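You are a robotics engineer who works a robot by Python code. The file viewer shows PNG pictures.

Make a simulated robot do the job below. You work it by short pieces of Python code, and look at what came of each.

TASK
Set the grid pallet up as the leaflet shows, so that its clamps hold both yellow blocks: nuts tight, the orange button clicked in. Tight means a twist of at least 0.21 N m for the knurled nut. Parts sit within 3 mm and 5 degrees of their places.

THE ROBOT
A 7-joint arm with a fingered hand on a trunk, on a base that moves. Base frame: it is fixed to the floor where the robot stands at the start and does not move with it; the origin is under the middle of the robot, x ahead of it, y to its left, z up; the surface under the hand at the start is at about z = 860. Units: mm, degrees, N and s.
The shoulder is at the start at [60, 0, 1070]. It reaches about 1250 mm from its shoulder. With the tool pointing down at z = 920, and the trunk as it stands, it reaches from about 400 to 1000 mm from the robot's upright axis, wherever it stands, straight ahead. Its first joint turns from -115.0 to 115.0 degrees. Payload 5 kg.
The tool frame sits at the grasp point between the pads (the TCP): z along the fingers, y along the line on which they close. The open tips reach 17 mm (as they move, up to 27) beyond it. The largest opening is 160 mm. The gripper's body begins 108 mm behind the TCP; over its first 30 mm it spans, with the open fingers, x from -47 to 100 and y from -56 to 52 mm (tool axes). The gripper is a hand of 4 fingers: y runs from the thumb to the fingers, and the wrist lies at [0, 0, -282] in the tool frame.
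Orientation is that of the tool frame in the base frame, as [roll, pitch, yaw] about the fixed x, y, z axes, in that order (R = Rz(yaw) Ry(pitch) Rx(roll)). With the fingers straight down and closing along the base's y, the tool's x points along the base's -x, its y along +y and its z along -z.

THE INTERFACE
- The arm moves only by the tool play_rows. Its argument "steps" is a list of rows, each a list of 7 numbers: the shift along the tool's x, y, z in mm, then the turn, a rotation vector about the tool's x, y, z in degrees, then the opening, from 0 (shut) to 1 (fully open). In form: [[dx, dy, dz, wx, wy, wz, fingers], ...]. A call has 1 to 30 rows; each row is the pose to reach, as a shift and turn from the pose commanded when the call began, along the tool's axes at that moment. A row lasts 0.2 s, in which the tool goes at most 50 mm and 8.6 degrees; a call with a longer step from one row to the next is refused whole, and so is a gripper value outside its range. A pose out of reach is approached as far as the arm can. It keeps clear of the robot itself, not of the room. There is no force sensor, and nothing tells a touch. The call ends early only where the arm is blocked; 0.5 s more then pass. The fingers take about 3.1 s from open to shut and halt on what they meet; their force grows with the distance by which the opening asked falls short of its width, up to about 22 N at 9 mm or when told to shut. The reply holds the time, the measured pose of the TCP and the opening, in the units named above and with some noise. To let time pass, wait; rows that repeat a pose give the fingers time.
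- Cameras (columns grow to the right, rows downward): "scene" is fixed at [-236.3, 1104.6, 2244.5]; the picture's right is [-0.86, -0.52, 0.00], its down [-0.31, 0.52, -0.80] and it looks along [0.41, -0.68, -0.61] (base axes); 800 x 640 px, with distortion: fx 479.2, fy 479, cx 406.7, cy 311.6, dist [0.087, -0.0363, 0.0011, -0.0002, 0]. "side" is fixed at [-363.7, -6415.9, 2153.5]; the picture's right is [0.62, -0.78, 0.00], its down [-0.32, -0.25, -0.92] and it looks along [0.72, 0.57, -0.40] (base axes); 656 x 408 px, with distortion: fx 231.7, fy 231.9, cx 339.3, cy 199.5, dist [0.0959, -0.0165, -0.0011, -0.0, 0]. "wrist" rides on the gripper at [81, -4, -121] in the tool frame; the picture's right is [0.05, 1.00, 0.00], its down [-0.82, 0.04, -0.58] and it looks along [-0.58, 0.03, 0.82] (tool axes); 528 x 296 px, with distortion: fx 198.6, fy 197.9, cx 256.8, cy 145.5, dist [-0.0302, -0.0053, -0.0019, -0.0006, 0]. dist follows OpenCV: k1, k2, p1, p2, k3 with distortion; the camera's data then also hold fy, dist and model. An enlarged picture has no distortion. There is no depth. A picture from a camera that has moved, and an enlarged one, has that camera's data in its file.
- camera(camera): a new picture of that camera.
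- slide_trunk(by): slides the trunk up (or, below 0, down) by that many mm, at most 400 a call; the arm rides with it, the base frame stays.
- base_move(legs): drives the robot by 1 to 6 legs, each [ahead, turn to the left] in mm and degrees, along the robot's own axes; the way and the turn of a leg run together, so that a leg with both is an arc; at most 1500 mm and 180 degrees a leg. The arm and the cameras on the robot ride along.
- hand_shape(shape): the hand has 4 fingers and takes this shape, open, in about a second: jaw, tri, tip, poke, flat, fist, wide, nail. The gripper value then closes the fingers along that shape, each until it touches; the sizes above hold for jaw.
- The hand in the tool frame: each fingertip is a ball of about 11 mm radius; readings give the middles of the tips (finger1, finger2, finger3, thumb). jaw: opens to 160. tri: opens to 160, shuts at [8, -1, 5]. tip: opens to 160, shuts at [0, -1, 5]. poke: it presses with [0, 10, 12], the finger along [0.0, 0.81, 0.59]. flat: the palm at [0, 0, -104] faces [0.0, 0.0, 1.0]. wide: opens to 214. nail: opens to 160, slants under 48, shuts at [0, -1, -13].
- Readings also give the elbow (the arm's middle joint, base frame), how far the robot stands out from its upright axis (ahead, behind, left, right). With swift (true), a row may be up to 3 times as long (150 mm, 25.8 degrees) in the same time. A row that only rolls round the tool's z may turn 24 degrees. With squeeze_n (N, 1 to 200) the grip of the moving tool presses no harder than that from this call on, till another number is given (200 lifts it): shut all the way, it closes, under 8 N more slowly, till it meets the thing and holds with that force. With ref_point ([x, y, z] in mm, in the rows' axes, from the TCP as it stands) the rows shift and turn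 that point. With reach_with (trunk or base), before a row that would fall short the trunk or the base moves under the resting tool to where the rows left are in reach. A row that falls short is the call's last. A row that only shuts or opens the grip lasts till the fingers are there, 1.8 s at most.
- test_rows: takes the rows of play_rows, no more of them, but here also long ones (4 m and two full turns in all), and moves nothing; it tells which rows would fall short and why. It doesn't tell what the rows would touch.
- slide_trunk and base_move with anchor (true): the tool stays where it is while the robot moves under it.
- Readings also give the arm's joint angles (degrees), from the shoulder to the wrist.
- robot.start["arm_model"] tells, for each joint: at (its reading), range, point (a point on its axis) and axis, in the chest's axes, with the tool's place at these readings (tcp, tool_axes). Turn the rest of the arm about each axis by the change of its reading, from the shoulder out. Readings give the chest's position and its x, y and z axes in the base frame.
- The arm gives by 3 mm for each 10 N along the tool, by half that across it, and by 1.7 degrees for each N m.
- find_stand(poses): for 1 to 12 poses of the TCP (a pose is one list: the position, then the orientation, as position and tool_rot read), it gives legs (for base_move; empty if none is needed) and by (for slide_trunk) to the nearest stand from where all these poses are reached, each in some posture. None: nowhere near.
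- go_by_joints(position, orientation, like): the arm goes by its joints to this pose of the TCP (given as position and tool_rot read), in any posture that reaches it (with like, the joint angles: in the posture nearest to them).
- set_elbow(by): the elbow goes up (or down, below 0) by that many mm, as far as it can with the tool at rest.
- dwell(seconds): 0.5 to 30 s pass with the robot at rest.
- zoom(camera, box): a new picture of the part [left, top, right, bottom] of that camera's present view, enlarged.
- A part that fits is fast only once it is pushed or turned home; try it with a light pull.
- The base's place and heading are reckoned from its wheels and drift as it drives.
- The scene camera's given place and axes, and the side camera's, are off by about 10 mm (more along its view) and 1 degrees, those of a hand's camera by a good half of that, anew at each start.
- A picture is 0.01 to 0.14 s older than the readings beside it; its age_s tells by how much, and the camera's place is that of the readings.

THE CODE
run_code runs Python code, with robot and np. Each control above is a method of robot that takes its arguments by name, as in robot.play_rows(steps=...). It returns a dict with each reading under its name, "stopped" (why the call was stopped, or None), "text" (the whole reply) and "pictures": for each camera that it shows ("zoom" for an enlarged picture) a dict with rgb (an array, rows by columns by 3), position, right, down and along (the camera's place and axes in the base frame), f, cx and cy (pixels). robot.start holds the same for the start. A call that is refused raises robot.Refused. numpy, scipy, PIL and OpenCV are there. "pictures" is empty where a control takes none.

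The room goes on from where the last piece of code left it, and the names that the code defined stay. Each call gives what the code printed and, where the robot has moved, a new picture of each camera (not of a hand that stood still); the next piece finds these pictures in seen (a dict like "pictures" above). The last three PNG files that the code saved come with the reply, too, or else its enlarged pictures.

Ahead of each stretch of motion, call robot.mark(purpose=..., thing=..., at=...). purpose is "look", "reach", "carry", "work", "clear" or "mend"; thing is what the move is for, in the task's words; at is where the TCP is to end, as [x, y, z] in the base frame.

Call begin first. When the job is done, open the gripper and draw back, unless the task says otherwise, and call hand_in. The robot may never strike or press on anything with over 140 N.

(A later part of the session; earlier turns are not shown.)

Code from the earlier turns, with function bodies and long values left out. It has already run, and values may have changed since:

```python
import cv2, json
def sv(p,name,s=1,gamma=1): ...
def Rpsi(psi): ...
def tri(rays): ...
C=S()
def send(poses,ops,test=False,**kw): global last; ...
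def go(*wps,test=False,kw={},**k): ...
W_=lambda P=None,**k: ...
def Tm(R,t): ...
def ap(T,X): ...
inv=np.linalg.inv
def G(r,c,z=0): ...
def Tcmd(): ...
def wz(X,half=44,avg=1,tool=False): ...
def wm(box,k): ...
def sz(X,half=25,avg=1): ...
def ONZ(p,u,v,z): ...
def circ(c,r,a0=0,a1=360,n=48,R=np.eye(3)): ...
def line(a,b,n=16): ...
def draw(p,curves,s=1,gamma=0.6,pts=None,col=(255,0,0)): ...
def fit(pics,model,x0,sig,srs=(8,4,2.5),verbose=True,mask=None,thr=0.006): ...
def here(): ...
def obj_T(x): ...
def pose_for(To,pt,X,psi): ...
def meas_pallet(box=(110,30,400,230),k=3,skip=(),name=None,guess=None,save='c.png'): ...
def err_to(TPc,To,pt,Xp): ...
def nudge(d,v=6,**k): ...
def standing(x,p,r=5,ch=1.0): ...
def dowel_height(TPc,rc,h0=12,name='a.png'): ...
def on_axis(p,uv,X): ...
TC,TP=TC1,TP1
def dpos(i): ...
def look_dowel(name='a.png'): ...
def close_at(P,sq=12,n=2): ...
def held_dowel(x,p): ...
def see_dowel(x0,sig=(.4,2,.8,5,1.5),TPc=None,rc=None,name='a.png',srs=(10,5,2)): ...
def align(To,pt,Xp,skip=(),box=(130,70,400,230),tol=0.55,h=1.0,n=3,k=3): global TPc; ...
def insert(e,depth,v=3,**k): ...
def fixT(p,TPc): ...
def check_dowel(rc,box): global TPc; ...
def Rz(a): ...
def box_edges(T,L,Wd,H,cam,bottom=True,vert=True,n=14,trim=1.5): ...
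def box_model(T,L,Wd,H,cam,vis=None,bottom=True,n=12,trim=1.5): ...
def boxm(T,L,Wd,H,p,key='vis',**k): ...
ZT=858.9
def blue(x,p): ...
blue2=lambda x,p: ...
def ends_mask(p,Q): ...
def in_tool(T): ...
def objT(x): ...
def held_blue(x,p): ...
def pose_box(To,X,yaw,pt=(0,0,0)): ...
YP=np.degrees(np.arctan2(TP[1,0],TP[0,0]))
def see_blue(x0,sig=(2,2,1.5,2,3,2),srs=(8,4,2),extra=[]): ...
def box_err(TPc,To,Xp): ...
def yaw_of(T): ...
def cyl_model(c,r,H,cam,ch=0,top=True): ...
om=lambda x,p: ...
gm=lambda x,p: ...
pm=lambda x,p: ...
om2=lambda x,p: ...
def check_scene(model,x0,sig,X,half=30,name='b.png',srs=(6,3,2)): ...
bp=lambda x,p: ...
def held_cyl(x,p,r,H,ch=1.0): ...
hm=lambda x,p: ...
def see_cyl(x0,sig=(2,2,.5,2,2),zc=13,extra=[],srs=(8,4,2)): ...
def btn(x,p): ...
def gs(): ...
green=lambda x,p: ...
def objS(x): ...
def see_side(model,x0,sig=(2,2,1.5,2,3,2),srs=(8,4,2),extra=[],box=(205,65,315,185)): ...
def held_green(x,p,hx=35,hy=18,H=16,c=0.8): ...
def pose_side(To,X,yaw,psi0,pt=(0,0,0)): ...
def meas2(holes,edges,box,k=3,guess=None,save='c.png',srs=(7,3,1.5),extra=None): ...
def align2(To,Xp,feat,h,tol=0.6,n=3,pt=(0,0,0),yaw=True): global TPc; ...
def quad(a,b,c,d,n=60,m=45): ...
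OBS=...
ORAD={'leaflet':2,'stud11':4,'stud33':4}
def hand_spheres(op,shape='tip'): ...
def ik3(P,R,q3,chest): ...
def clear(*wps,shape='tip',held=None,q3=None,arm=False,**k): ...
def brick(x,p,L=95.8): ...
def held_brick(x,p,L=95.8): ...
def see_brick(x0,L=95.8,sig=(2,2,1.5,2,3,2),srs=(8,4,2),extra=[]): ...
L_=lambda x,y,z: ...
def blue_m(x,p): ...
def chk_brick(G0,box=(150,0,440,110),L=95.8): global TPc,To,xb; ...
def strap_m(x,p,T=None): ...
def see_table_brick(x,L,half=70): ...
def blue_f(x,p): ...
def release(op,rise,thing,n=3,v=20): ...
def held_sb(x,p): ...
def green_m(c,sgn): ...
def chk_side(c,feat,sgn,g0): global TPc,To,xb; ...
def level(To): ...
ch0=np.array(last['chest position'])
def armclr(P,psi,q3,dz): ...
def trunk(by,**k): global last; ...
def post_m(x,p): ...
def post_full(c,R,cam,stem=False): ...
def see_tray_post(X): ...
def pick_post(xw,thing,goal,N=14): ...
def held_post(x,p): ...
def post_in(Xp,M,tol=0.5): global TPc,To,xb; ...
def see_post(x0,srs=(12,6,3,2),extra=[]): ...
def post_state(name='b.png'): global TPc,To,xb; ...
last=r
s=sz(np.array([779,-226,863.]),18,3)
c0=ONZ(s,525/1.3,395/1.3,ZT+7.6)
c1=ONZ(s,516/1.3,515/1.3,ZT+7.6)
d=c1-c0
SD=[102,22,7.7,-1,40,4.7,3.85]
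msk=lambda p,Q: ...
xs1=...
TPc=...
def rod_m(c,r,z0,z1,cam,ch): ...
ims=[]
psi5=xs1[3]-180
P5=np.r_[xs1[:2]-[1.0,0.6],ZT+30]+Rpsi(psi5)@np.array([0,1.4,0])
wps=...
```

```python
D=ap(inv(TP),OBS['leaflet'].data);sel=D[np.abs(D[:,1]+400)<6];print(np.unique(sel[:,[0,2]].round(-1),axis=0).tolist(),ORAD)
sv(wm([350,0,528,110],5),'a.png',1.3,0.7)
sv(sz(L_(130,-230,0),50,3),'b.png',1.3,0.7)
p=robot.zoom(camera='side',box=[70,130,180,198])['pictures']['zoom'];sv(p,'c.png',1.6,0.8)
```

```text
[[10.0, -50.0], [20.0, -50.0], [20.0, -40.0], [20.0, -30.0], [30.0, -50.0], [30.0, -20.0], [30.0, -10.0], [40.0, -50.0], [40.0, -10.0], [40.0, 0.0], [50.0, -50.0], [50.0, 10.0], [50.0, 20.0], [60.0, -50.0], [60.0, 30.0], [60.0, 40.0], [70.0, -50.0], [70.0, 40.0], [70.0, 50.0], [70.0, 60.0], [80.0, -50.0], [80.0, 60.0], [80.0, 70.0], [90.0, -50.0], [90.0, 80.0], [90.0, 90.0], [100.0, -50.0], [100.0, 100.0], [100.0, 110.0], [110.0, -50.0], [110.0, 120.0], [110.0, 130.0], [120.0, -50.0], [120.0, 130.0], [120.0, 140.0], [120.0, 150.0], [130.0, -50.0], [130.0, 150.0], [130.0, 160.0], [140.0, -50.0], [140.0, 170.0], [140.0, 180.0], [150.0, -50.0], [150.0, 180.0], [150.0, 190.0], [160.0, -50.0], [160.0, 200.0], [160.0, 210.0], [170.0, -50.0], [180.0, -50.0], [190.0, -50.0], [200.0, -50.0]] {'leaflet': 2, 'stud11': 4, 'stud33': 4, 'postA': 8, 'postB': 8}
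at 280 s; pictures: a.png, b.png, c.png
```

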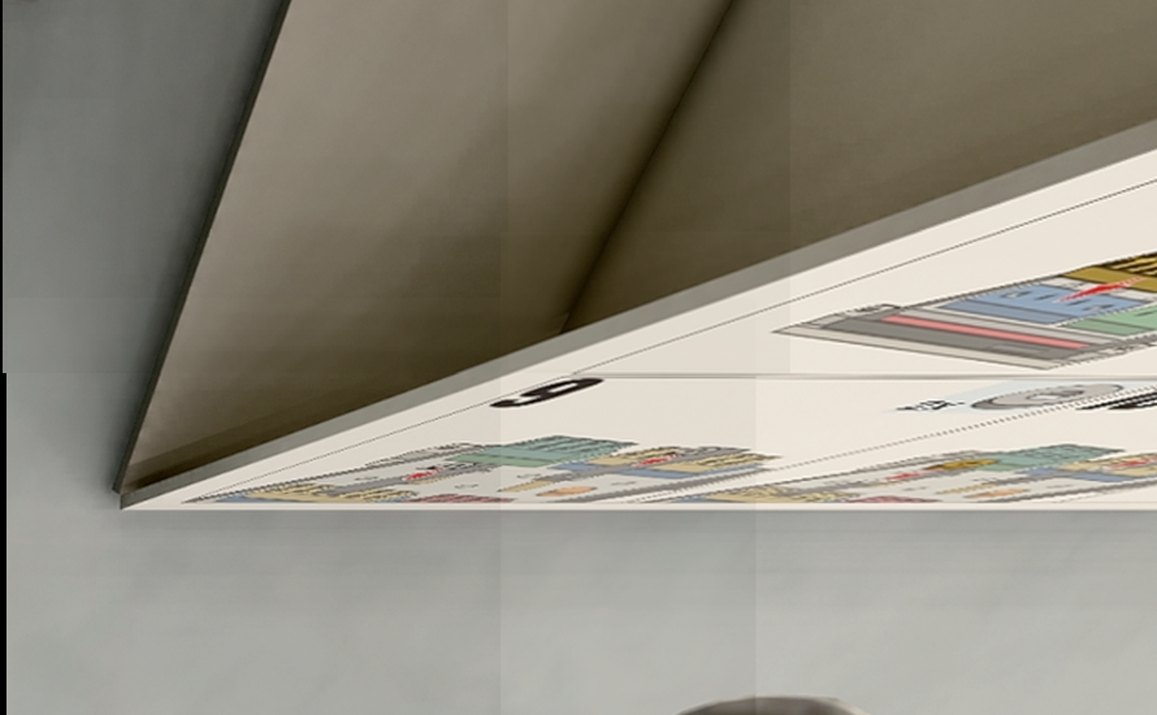

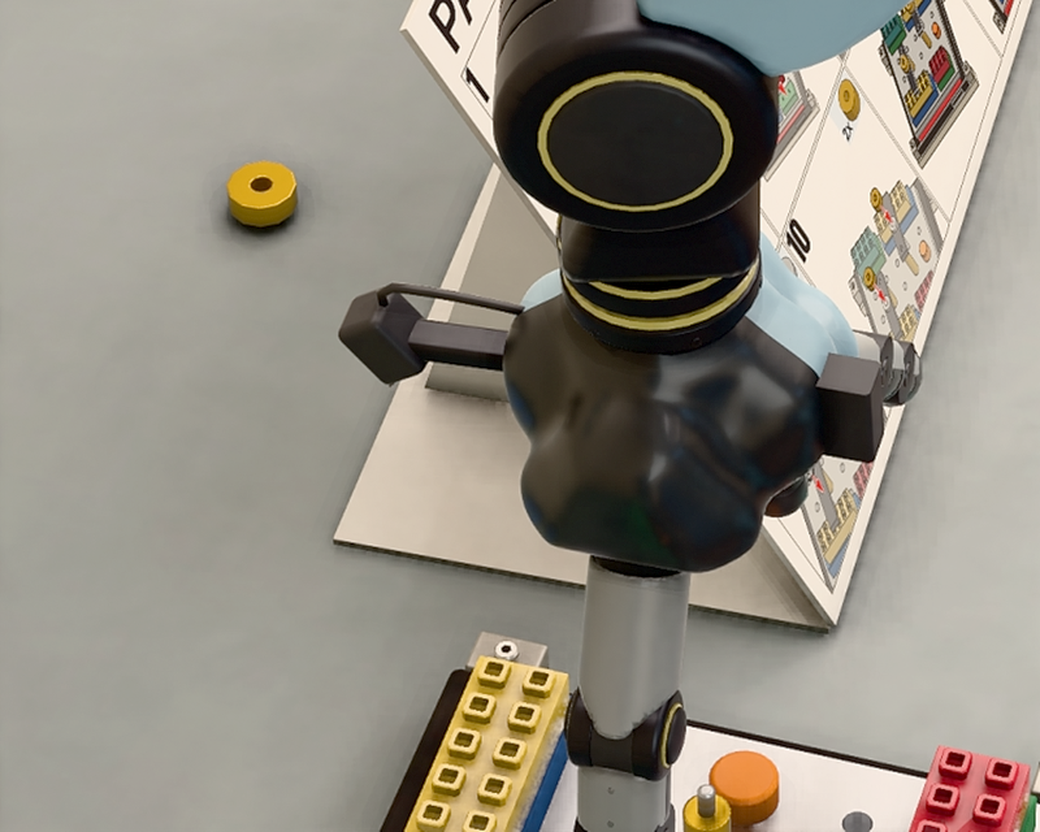

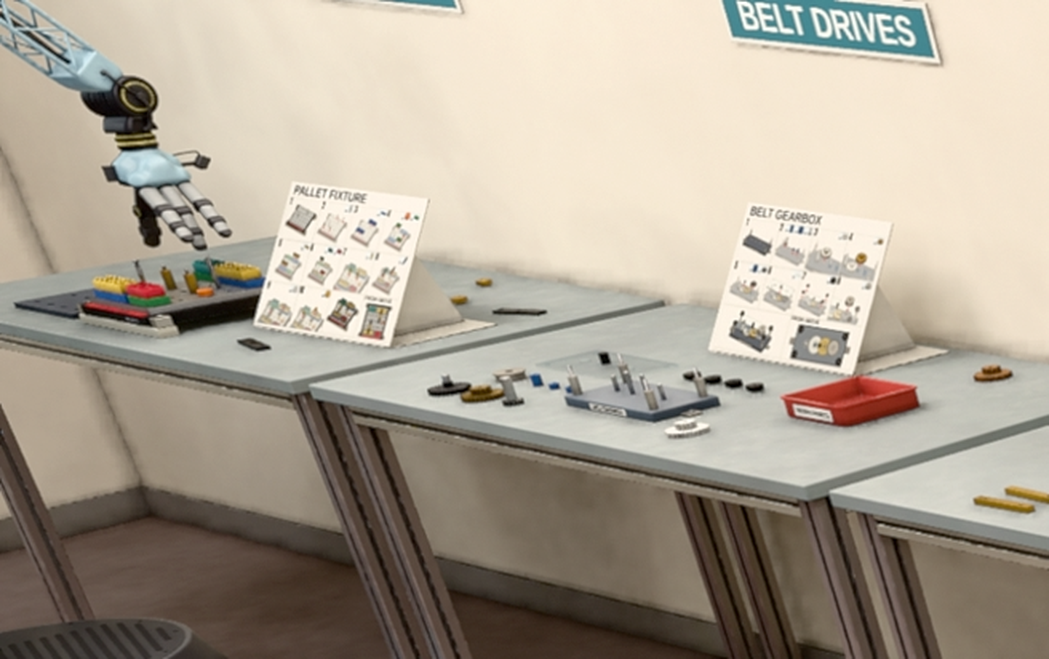

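```python
sb=sz(L_(130,-230,0),50,3)
for nm,u in [('wedge corner',(428,388)),('base rear left',(335,540)),('base front left',(830,628)),('wedge bottom edge',(500,400))]:
    print(nm,ap(inv(TP),ONZ(sb,u[0]/1.3,u[1]/1.3,ZT+2)).round(1))
print(ap(inv(TP),tri([(sb,(428/1.3,388/1.3))]*0) ) if False else '')
sel=D[(D[:,2]>-45)&(D[:,0]>0.57*(D[:,2]+54)+40)];print(sel.min(0),sel.max(0))
print(np.unique(sel[:,1].round(-1)))
```

```text
wedge corner [ 187.6 -280.9  -52.3]
base rear left [ 194.6 -197.1  -52.3]
base front left [   5.2 -206.2  -52.3]
wedge bottom edge [ 158.9 -282.4  -52.3]

[  49.26 -578.    -43.38] [ 202.29 -245.    129.12]
[-580. -250. -240.]
at 280 s; pictures: 1347_zoom.png, 1348_zoom.png, 1349_zoom.png
```

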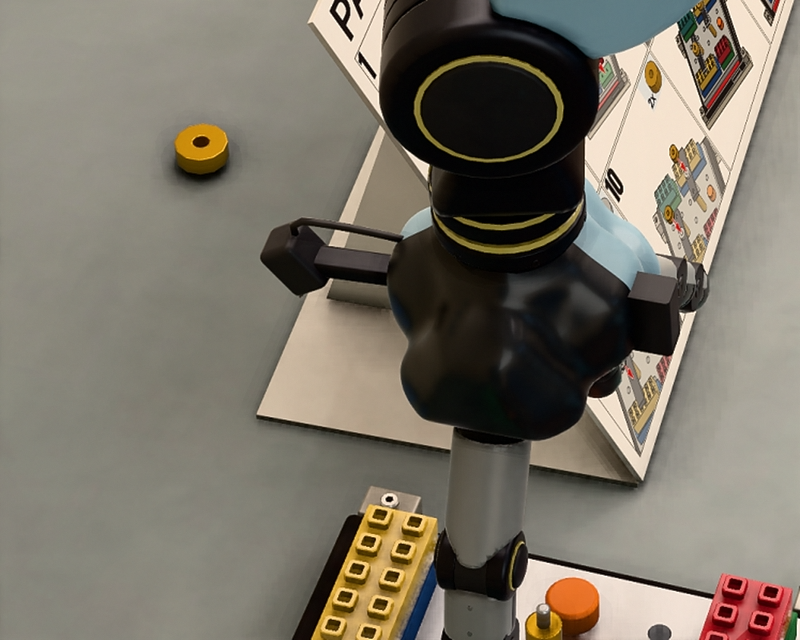

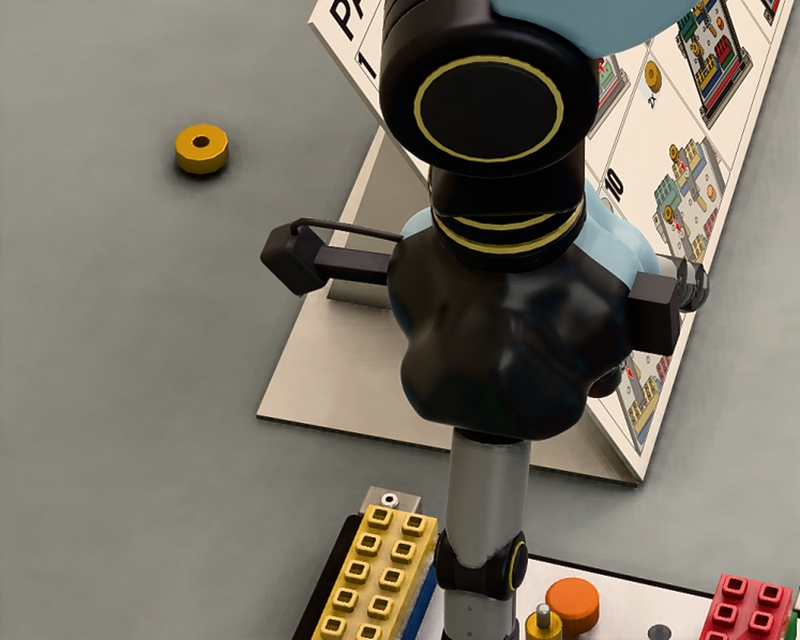

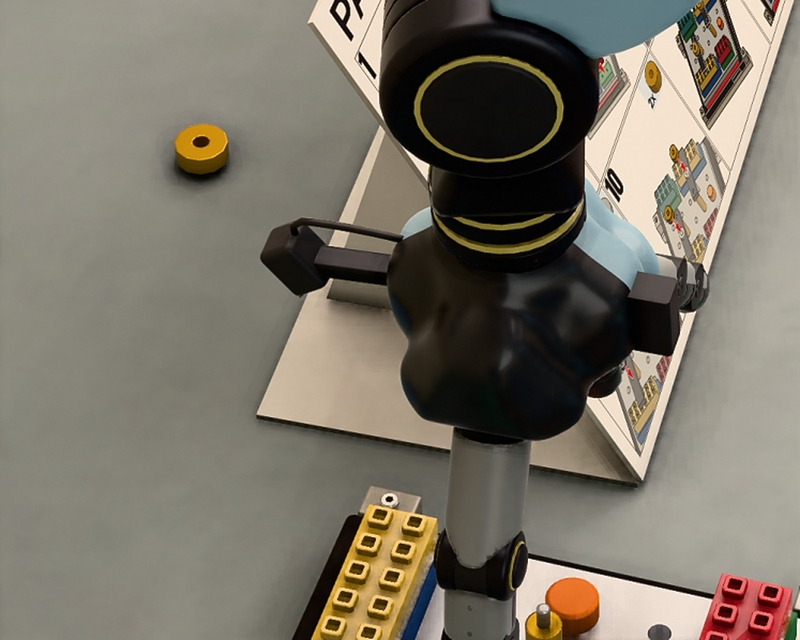

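```python
keep=~((D[:,2]>-45)&(D[:,0]>0.57*(D[:,2]+54)+32))
W=[]
for u in np.linspace(0,1,52):
    y0=-281-253*u;dx=10.2*u
    for v in np.linspace(0,1,45):
        xb_,zb_=190+dx-v*80,-54+v*186
        W.append([xb_,y0-0.04*(190+dx-xb_),zb_])
        if u in (0,1):
            for x in np.arange(5+dx+0.57*(zb_+54),xb_,5): W.append([x,y0-0.04*(190+dx-x),zb_])
OBS['leaflet']=type(OBS['leaflet'])(ap(TP,np.vstack([D[keep],W])))
wps=[W_(L_(270,0,150),psi=10,tilt=[0,0,0],op=0.2,rad=90),W_(L_(335,-280,120),psi=-20,rad=90),W_(P5+TP[:3,:3]@[25,-5,50],psi=psi5+6,rad=35),W_(P5,psi=psi5,v=28)]
clear(*wps,shape='nail',arm=True,q3=-30,w=8.4)
clear(*wps[:3],shape='nail',arm=True,q3=-30,w=8.4)
```

```text
24 rows {'leaflet': (8, 23, [-30.0, 85.0, -19.0]), 'stud11': (36, 0, [0.0, -88.0, 4.0]), 'stud33': (64, 2, [0.0, 76.0, 6.0]), 'postA': (35, 0, [0.0, -88.0, 4.0]), 'postB': (82, 1, [0.0, 81.0, 6.0]), 'wall': (61, 13), 'arm': (45, 23, [1.0, 64.0, -30.0, 62.0, 31.0, 62.0, 116.0])} fingers at end 32
23 rows {'leaflet': (21, 20, [-30.0, 125.0, -15.0]), 'stud11': (36, 0, [0.0, -88.0, 4.0]), 'stud33': (64, 2, [0.0, 76.0, 6.0]), 'postA': (35, 0, [0.0, -88.0, 4.0]), 'postB': (81, 1, [0.0, 81.0, 6.0]), 'wall': (61, 13), 'arm': (87, 22, [2.0, 64.0, -30.0, 54.0, 29.0, 68.0, 113.0])} fingers at end 32
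at 280 s; pictures: none, as the robot has not moved
```

```python
P5=np.r_[xs1[:2]-[1.0,0.6],ZT+30]+Rpsi(psi5)@np.array([2.0,1.4,0])
wps=[W_(L_(270,0,150),psi=10,tilt=[0,0,0],op=0.2,rad=90),W_(L_(335,-280,120),psi=-20,rad=90),W_(P5+TP[:3,:3]@[28,-10,50],psi=psi5+6,rad=35),W_(P5,psi=psi5,v=24)]
robot.mark(purpose='reach',thing='first black strap',at=P5.tolist())
go(*wps,w=8.4)
print(last['elbow'],armclr(np.r_[P5[:2],860],psi5,last['joint angles'][2],last['chest position'][2]-ch0[2]))
m=wm([205,45,315,195],5)
xw=fit([m],lambda x,p:strap_m(np.r_[x,SD],p),[xs1[0]-1,xs1[1]-0.6,ZT-1,xs1[3]],[3,3,1.5,2],srs=(14,7,3,2))
sv(draw(m,strap_m(np.r_[xw,SD],m),1.2),'a.png');A=in_tool(Tm(Rz(xw[3]),xw[:3]))
sv(wm([330,60,528,296],3),'b.png',1.3,0.6)
```

```text
t 285.2 pos [780.3, -230.1, 891.3] rot [-179.7, 0.1, -57.2] open 32.1 stopped None
  tips [[30.8, 122.3, -12.9], [-0.3, 25.4, -11.5], [-30.1, 124.0, -14.3], [0.1, -28.9, -14.4]] q [11.1, 60.9, -9.2, 61.1, 9.7, 58.5, 126.7]
  cmd [ 778.84 -230.99  888.9 ] -57.49 [0. 0. 0.]
[389.1, -90.3, 1375.8] (array([ 11.,  63.,  -9.,  61.,  10.,  57., 127.]), 23)
fit [ 777.55 -227.72  856.78  122.18] sd [0.05 0.04 0.12 0.06] n 136 / 136 med px 0.62
in tool [-3.45 -0.67 32.12] long axis [-57.3   -0.33   0.  ] up [  0.    0.  -57.3]
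at 285 s; pictures: scene, wrist, side, a.png, b.png
```

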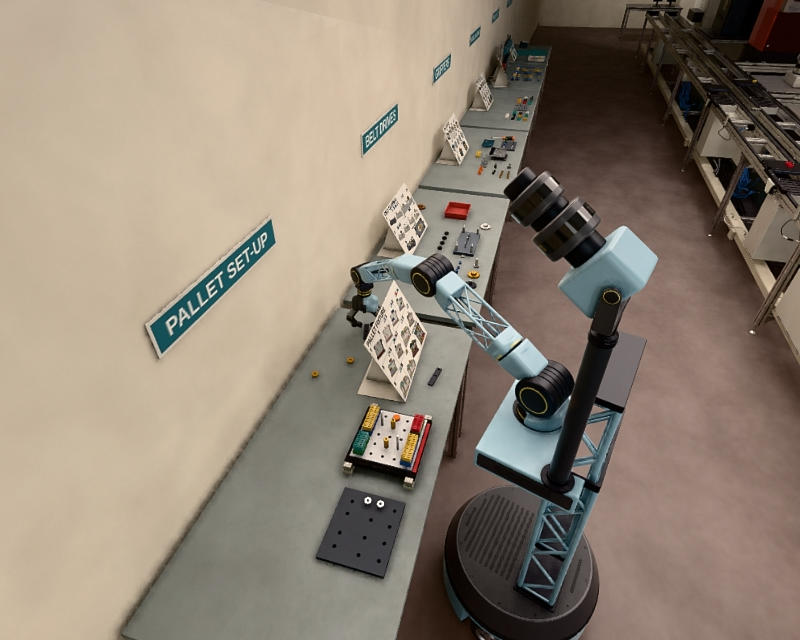

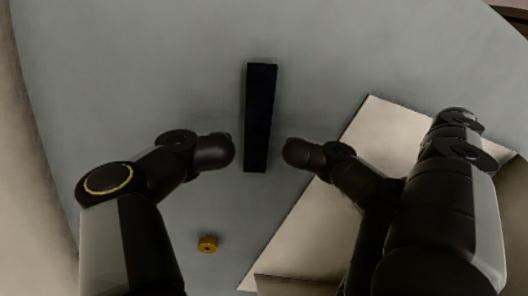

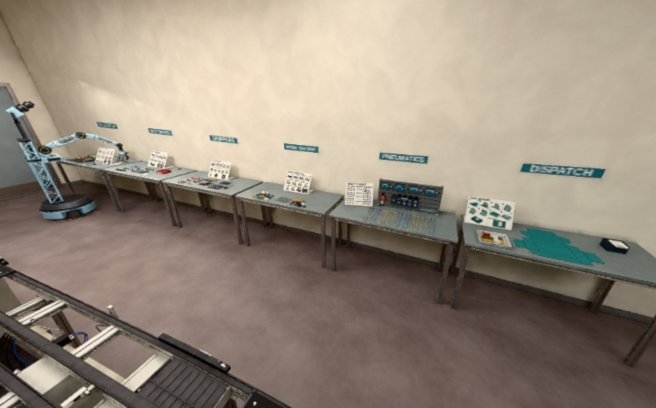

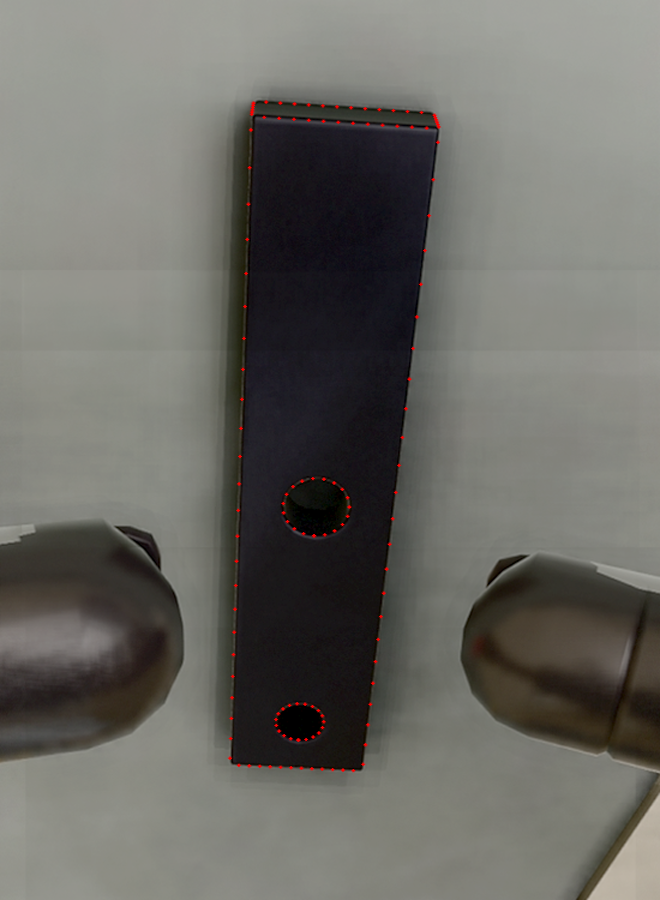

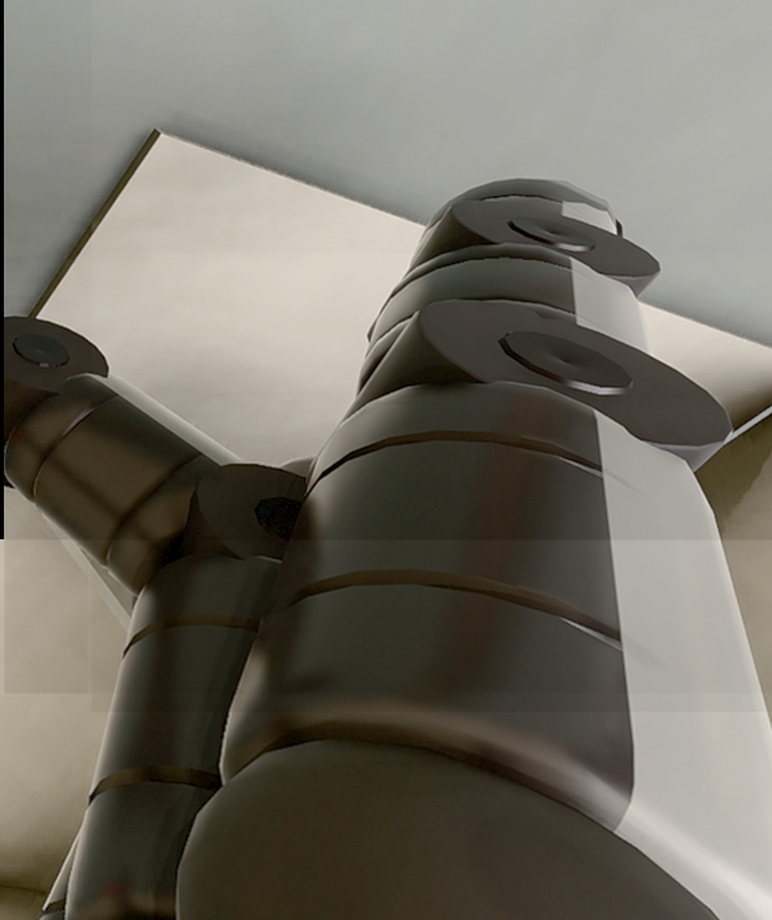

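```python
LREF=sz(L_(100,-400,50),70,3)
m=wm([190,115,330,185],6,);mt=dict(m,T=TC)
cs=[line([0,-30,0.7],[0,30,0.7],61),line([-10,-16,0.7],[10,-16,0.7],21),line([-10,16,0.7],[10,16,0.7],21)]
sv(draw(mt,cs,1.5,0.5),'a.png')
print(last['text'])
print(robot.start['text'][:3000])
```

```text
time: 285.2
position: [780.3, -230.1, 891.3]
tool_rot: [-179.7, 0.1, -57.2]
opening: 32.1
shape: nail
fingertips: [[30.8, 122.3, -12.9], [-0.3, 25.4, -11.5], [-30.1, 124.0, -14.3], [0.1, -28.9, -14.4]]
joint angles: [11.1, 60.9, -9.2, 61.1, 9.7, 58.5, 126.7]
elbow: [389.1, -90.3, 1375.8]
joints allow a turn about the tool's z of: [60.0, -330.0]
trunk travel left (down, up): [-525.0, 465.0]
robot x, y, heading: [-122.6, -2.7, -0.0]
stands out: [986.0, 310.0, 350.0, 350.0]
chest position: [-120.4, 1.7, 1171.4]
chest axes: [[1.0, 0.0016, -0.0001], [-0.0016, 1.0, 0.0], [0.0001, 0.0, 1.0]]
time: 0.0
position: [617.2, 167.0, 1194.7]
tool_rot: [179.9, 0.0, 180.0]
opening: 160.1
shape: jaw
fingertips: [[30.0, 90.0, 7.2], [0.2, 90.8, 7.3], [-30.4, 89.9, 7.0], [0.5, -92.2, 4.4]]
joint angles: [-1.5, 9.9, 17.4, 95.8, -3.1, 74.8, -70.5]
elbow: [186.6, 18.0, 1556.6]
trunk travel left (down, up): [-425.0, 565.0]
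robot x, y, heading: [1.0, 2.6, 0.4]
stands out: [672.0, 310.0, 350.0, 350.0]
chest position: [-0.5, -1.4, 1069.6]
chest axes: [[1.0, 0.0, -0.0001], [0.0, 1.0, -0.0001], [0.0001, 0.0001, 1.0]]
at 285 s; pictures: a.png
```

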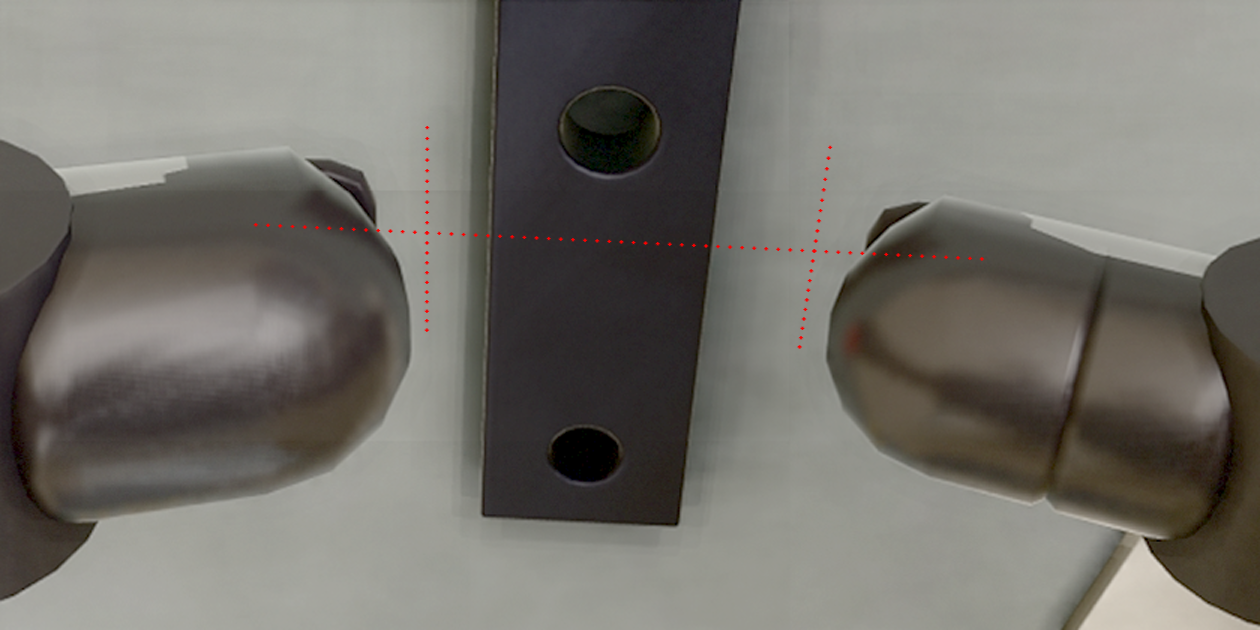

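```python
P=C.P+C.R@[-1.4,0,0];P[2]=857.0
robot.mark(purpose='reach',thing='first black strap',at=P.tolist())
go(W_(np.r_[P[:2],864],psi=C.psi+0.3,v=14,rad=2),W_(P,v=4))
def held_strap(x,p):
    """x: middle hole's underside in tool + small turns; plain end toward tool +x"""
    T=objS(x);cs=[];H=7.7
    for s in (1,-1): cs+=[line([16,s*11,H],[50,s*11,H],14),line([-48,s*11,H],[-34,s*11,H],8)]
    cs+=[line([52,-9,H],[52,9,H],10),line([52,-9,0],[52,9,0],10),line([-50,-9,H],[-50,9,H],10),circ([0,0,H],4.7,n=20),circ([-40,0,H],3.85,n=16)]
    return [ap(T,q) for q in cs]
def see_strap(x0,srs=(12,6,3,2),extra=[],sig=(2,2,1.5,3,3,2)):
    mb=wm([200,45,320,195],5);mt=dict(mb,T=TC)
    x=fit([mt],held_strap,x0,sig,srs=srs)
    sv(draw(mb,[ap(Tcmd(),c) for c in held_strap(x,mt)]+extra,1.2,0.5),'a.png');return x
x_a=see_strap([-2,-0.7,0.7,0,0,0])
send([here()]*2,[0,0],squeeze_n=12)
xb=see_strap(x_a)
```

```text
t 286.7 pos [780.5, -229.9, 858.9] rot [-179.9, 0.0, -57.2] open 32.1 stopped None
  tips [[30.8, 122.3, -12.9], [-0.3, 25.4, -11.5], [-29.9, 122.0, -12.9], [0.1, -28.9, -14.4]] q [11.0, 63.1, -9.2, 60.8, 10.0, 56.7, 126.6]
  cmd [ 778.08 -229.81  857.  ] -57.19 [0. 0. 0.]
fit [-2.5  -0.72  0.34  2.75 -0.33  0.5 ] sd [0.11 0.11 0.17 0.87 0.16 0.05] n 96 / 110 med px 0.34
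t 288.4 pos [779.3, -229.9, 860.5] rot [179.3, 0.1, -57.2] open 16.3 stopped None
  tips [[30.6, 116.8, -8.1], [0.1, 16.9, -12.7], [-30.2, 119.5, -9.8], [0.3, -22.5, -14.6]] q [10.8, 63.4, -9.5, 60.1, 9.6, 57.7, 126.9]
  cmd [ 778.08 -229.81  857.  ] -57.19 [0. 0. 0.]
fit [-2.68 -2.27  2.05  4.1  -0.19  0.18] sd [0.1  0.1  0.17 0.84 0.17 0.05] n 99 / 110 med px 0.34
at 288 s; pictures: scene, wrist, side, a.png
```

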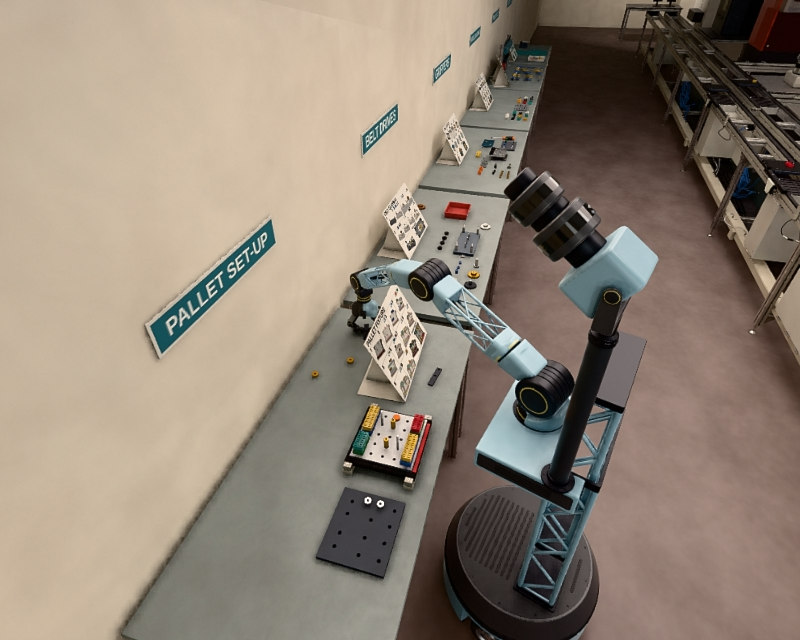

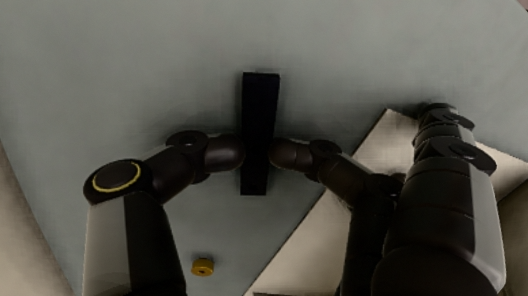

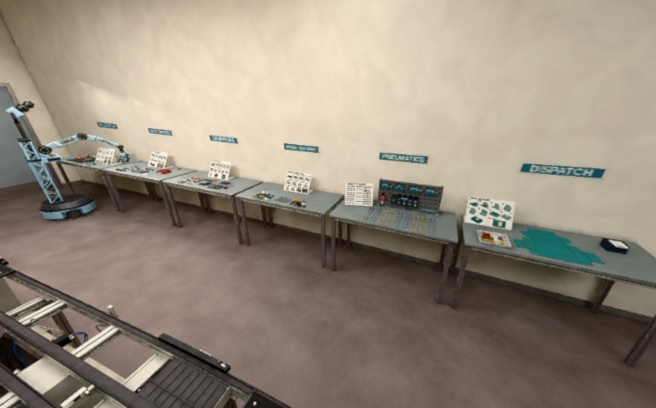

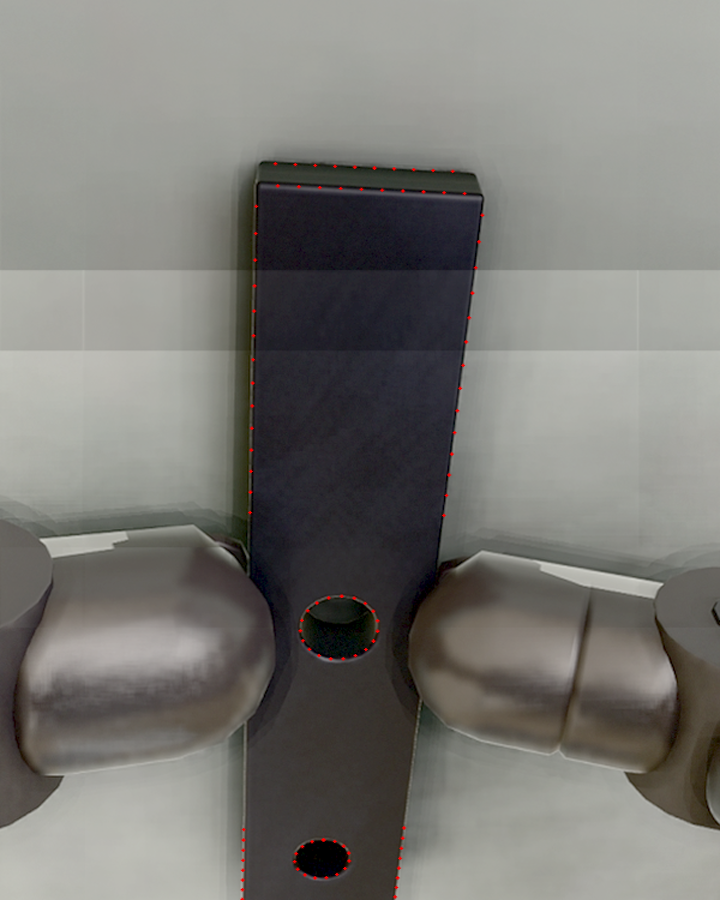

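```python
robot.mark(purpose='carry',thing='first black strap',at=ap(TP,G(3,3,42)).tolist())
P0=C.P.copy();send([(P0+[0,0,z],C.psi,C.tilt) for z in (3,8,16,24,28)],[0]*5)
xb=see_strap(xb)
s=sz(L_(100,-400,50),70,3);sv(np.hstack([LREF['rgb'],s['rgb']]),'b.png')
```

```text
t 289.9 pos [780.2, -230.3, 886.8] rot [180.0, 0.0, -57.1] open 11.6 stopped None
  tips [[30.2, 99.7, 2.7], [0.2, 15.3, -11.4], [-29.8, 99.4, 1.7], [0.2, -20.5, -12.9]] q [10.8, 61.3, -9.6, 61.0, 9.9, 58.5, 126.6]
  cmd [ 778.08 -229.81  885.  ] -57.19 [0. 0. 0.]
fit [-2.75 -1.95  5.93  0.69 -0.52 -0.06] sd [0.1  0.11 0.16 0.88 0.15 0.04] n 110 / 110 med px 0.41
at 290 s; pictures: scene, wrist, side, a.png, b.png
```

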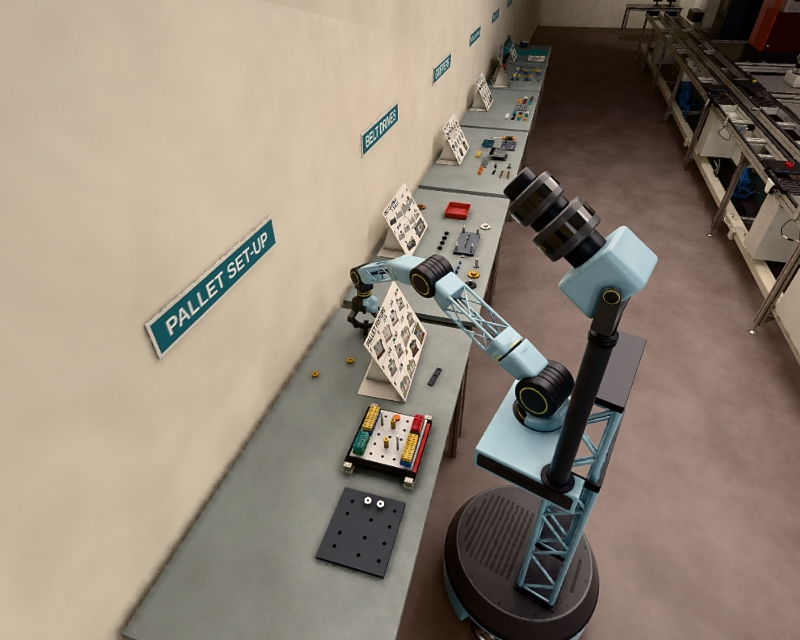

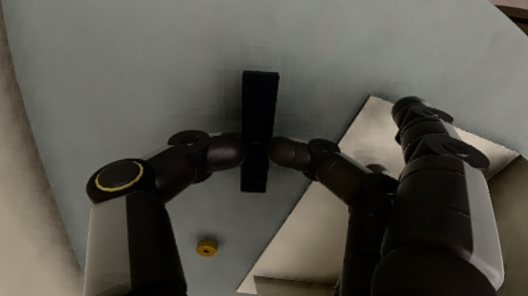

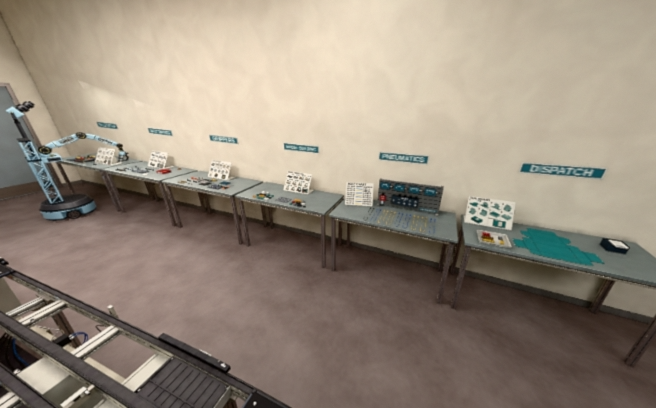

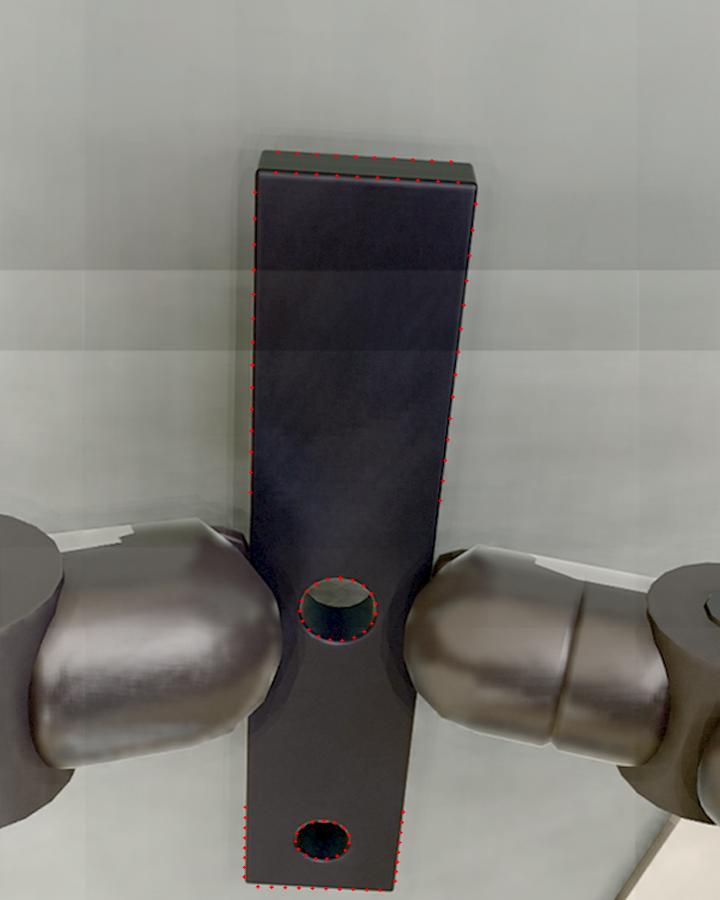

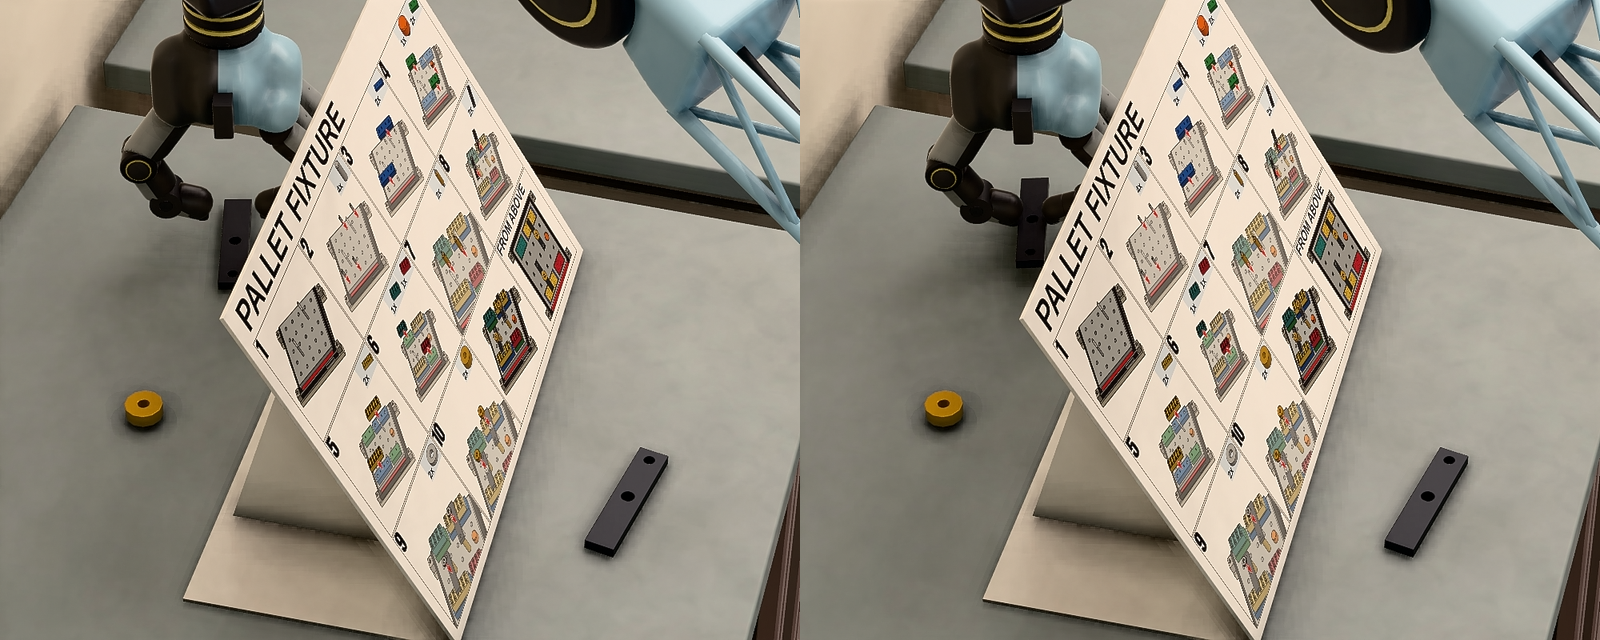

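```python
Hst=np.array([[x,y,2,7] for x in np.linspace(-46,46,8) for y in (-6,6)],float)
wps=[W_(L_(325,-545,0),psi=-45,rad=40),W_(L_(325,-300,15),psi=-10,rad=80),W_(L_(290,-70,40),psi=8)]
clear(*wps,shape='nail',held=(14,Hst),arm=True,w=7,v=38,acc=10)
go(*wps,w=7,v=38,acc=10)
xb2=see_strap(xb);print(xb2-xb)
```

```text
18 rows {'leaflet': (6, 0, [30.0, 95.0, 4.0]), 'stud11': (291, 17, [-46.0, -6.0, 2.0]), 'stud33': (195, 17, [-46.0, 6.0, 2.0]), 'postA': (249, 17, [-46.0, -6.0, 2.0]), 'postB': (230, 17, [-46.0, 6.0, 2.0]), 'wall': (61, 9), 'arm': (46, 0, [11.0, 61.0, -10.0, 60.0, 10.0, 59.0, 125.0])} fingers at end 0
t 293.9 pos [653.7, 245.1, 955.2] rot [-180.0, 0.3, 8.2] open 11.5 stopped None
  tips [[29.2, 95.3, 4.6], [0.2, 15.3, -11.4], [-30.5, 95.5, 4.8], [0.2, -20.5, -12.9]] q [-15.4, 43.8, 5.0, 86.5, -4.3, 50.1, 103.8]
  cmd [653.18 243.5  953.21] 8.0 [0. 0. 0.]
fit [-2.54 -1.9   5.87 -0.8  -0.66 -0.08] sd [0.09 0.11 0.15 0.85 0.15 0.04] n 110 / 110 med px 0.24
[ 0.21  0.05 -0.06 -1.49 -0.14 -0.02]
at 294 s; pictures: scene, wrist, side, a.png
```

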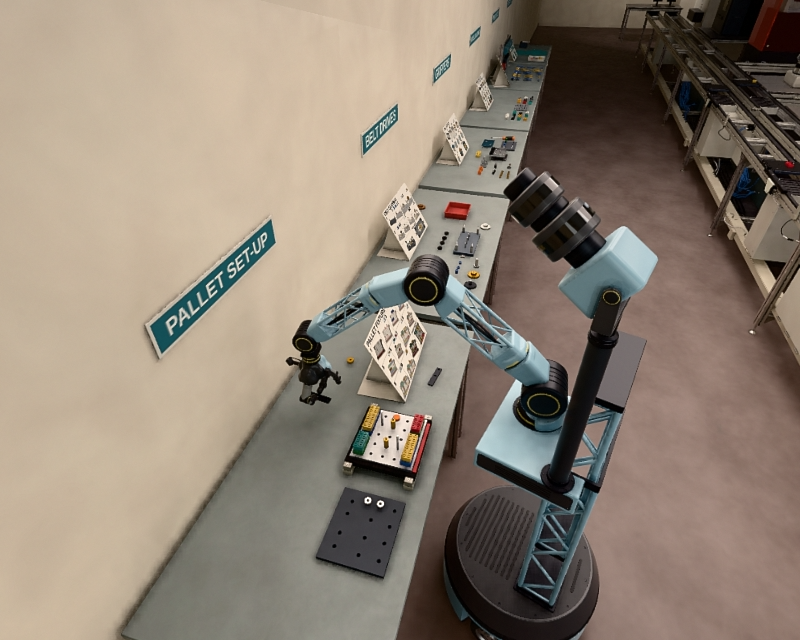

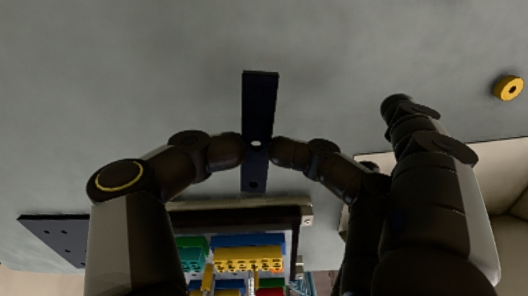

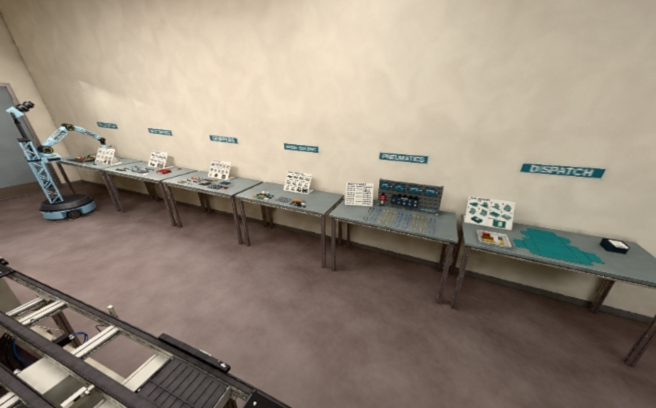

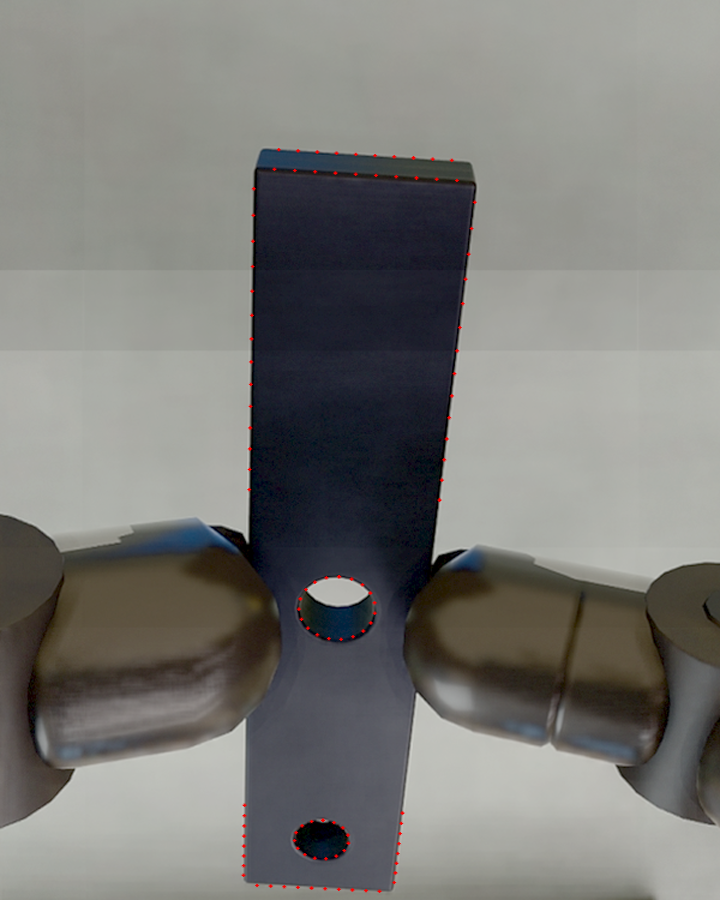

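```python
xb=xb2.copy();xb[3]=-0.5;To=objS(xb)
tg=pose_side(To,ap(TP,G(3,3,76))-[0.9,0.3,1.6],YP,15.5);print(tg)
wps=[W_(L_(170,-42,88),psi=tg['psi'],tilt=tg['tilt'],rad=60),W_(tg['P']+[0,0,3],rad=3,v=30),W_(tg['P'],v=6)]
clear(*wps,shape='nail',held=(14,Hst),w=7,v=38,acc=10)
go(*wps,w=7,v=38,acc=10)
xb=see_strap(xb,sig=(2,2,1.5,0.7,3,2));To=objS(xb)
sv(wm([110,20,400,230],3),'b.png',1.3,0.7)
```

```text
{'P': array([406.27, 204.  , 993.49]), 'psi': np.float64(15.432154578291748), 'tilt': array([ 0.5 ,  0.66, -0.  ])}
11 rows {'leaflet': (19, 6, [-30.0, 125.0, -15.0]), 'stud11': (73, 10, [-46.0, -6.0, 2.0]), 'stud33': (0, 10, [-7.0, -6.0, 2.0]), 'postA': (60, 10, [0.0, -40.0, -25.0]), 'postB': (19, 10, [-46.0, -6.0, 2.0]), 'wall': (89, 0)} fingers at end 0
t 296.4 pos [407.3, 205.1, 995.7] rot [-179.4, -0.5, 15.2] open 11.5 stopped None
  tips [[29.2, 95.3, 4.6], [0.2, 15.3, -11.4], [-30.5, 95.5, 4.8], [0.2, -20.5, -12.9]] q [-15.8, 19.1, 8.3, 125.5, -3.7, 34.9, 101.5]
  cmd [406.27 204.   993.49] 15.43 [ 0.5   0.66 -0.  ]
fit [-2.57 -1.99  5.69 -0.47 -0.94 -0.05] sd [0.08 0.07 0.15 0.49 0.13 0.05] n 110 / 110 med px 0.3
at 296 s; pictures: scene, wrist, side, a.png, b.png
```

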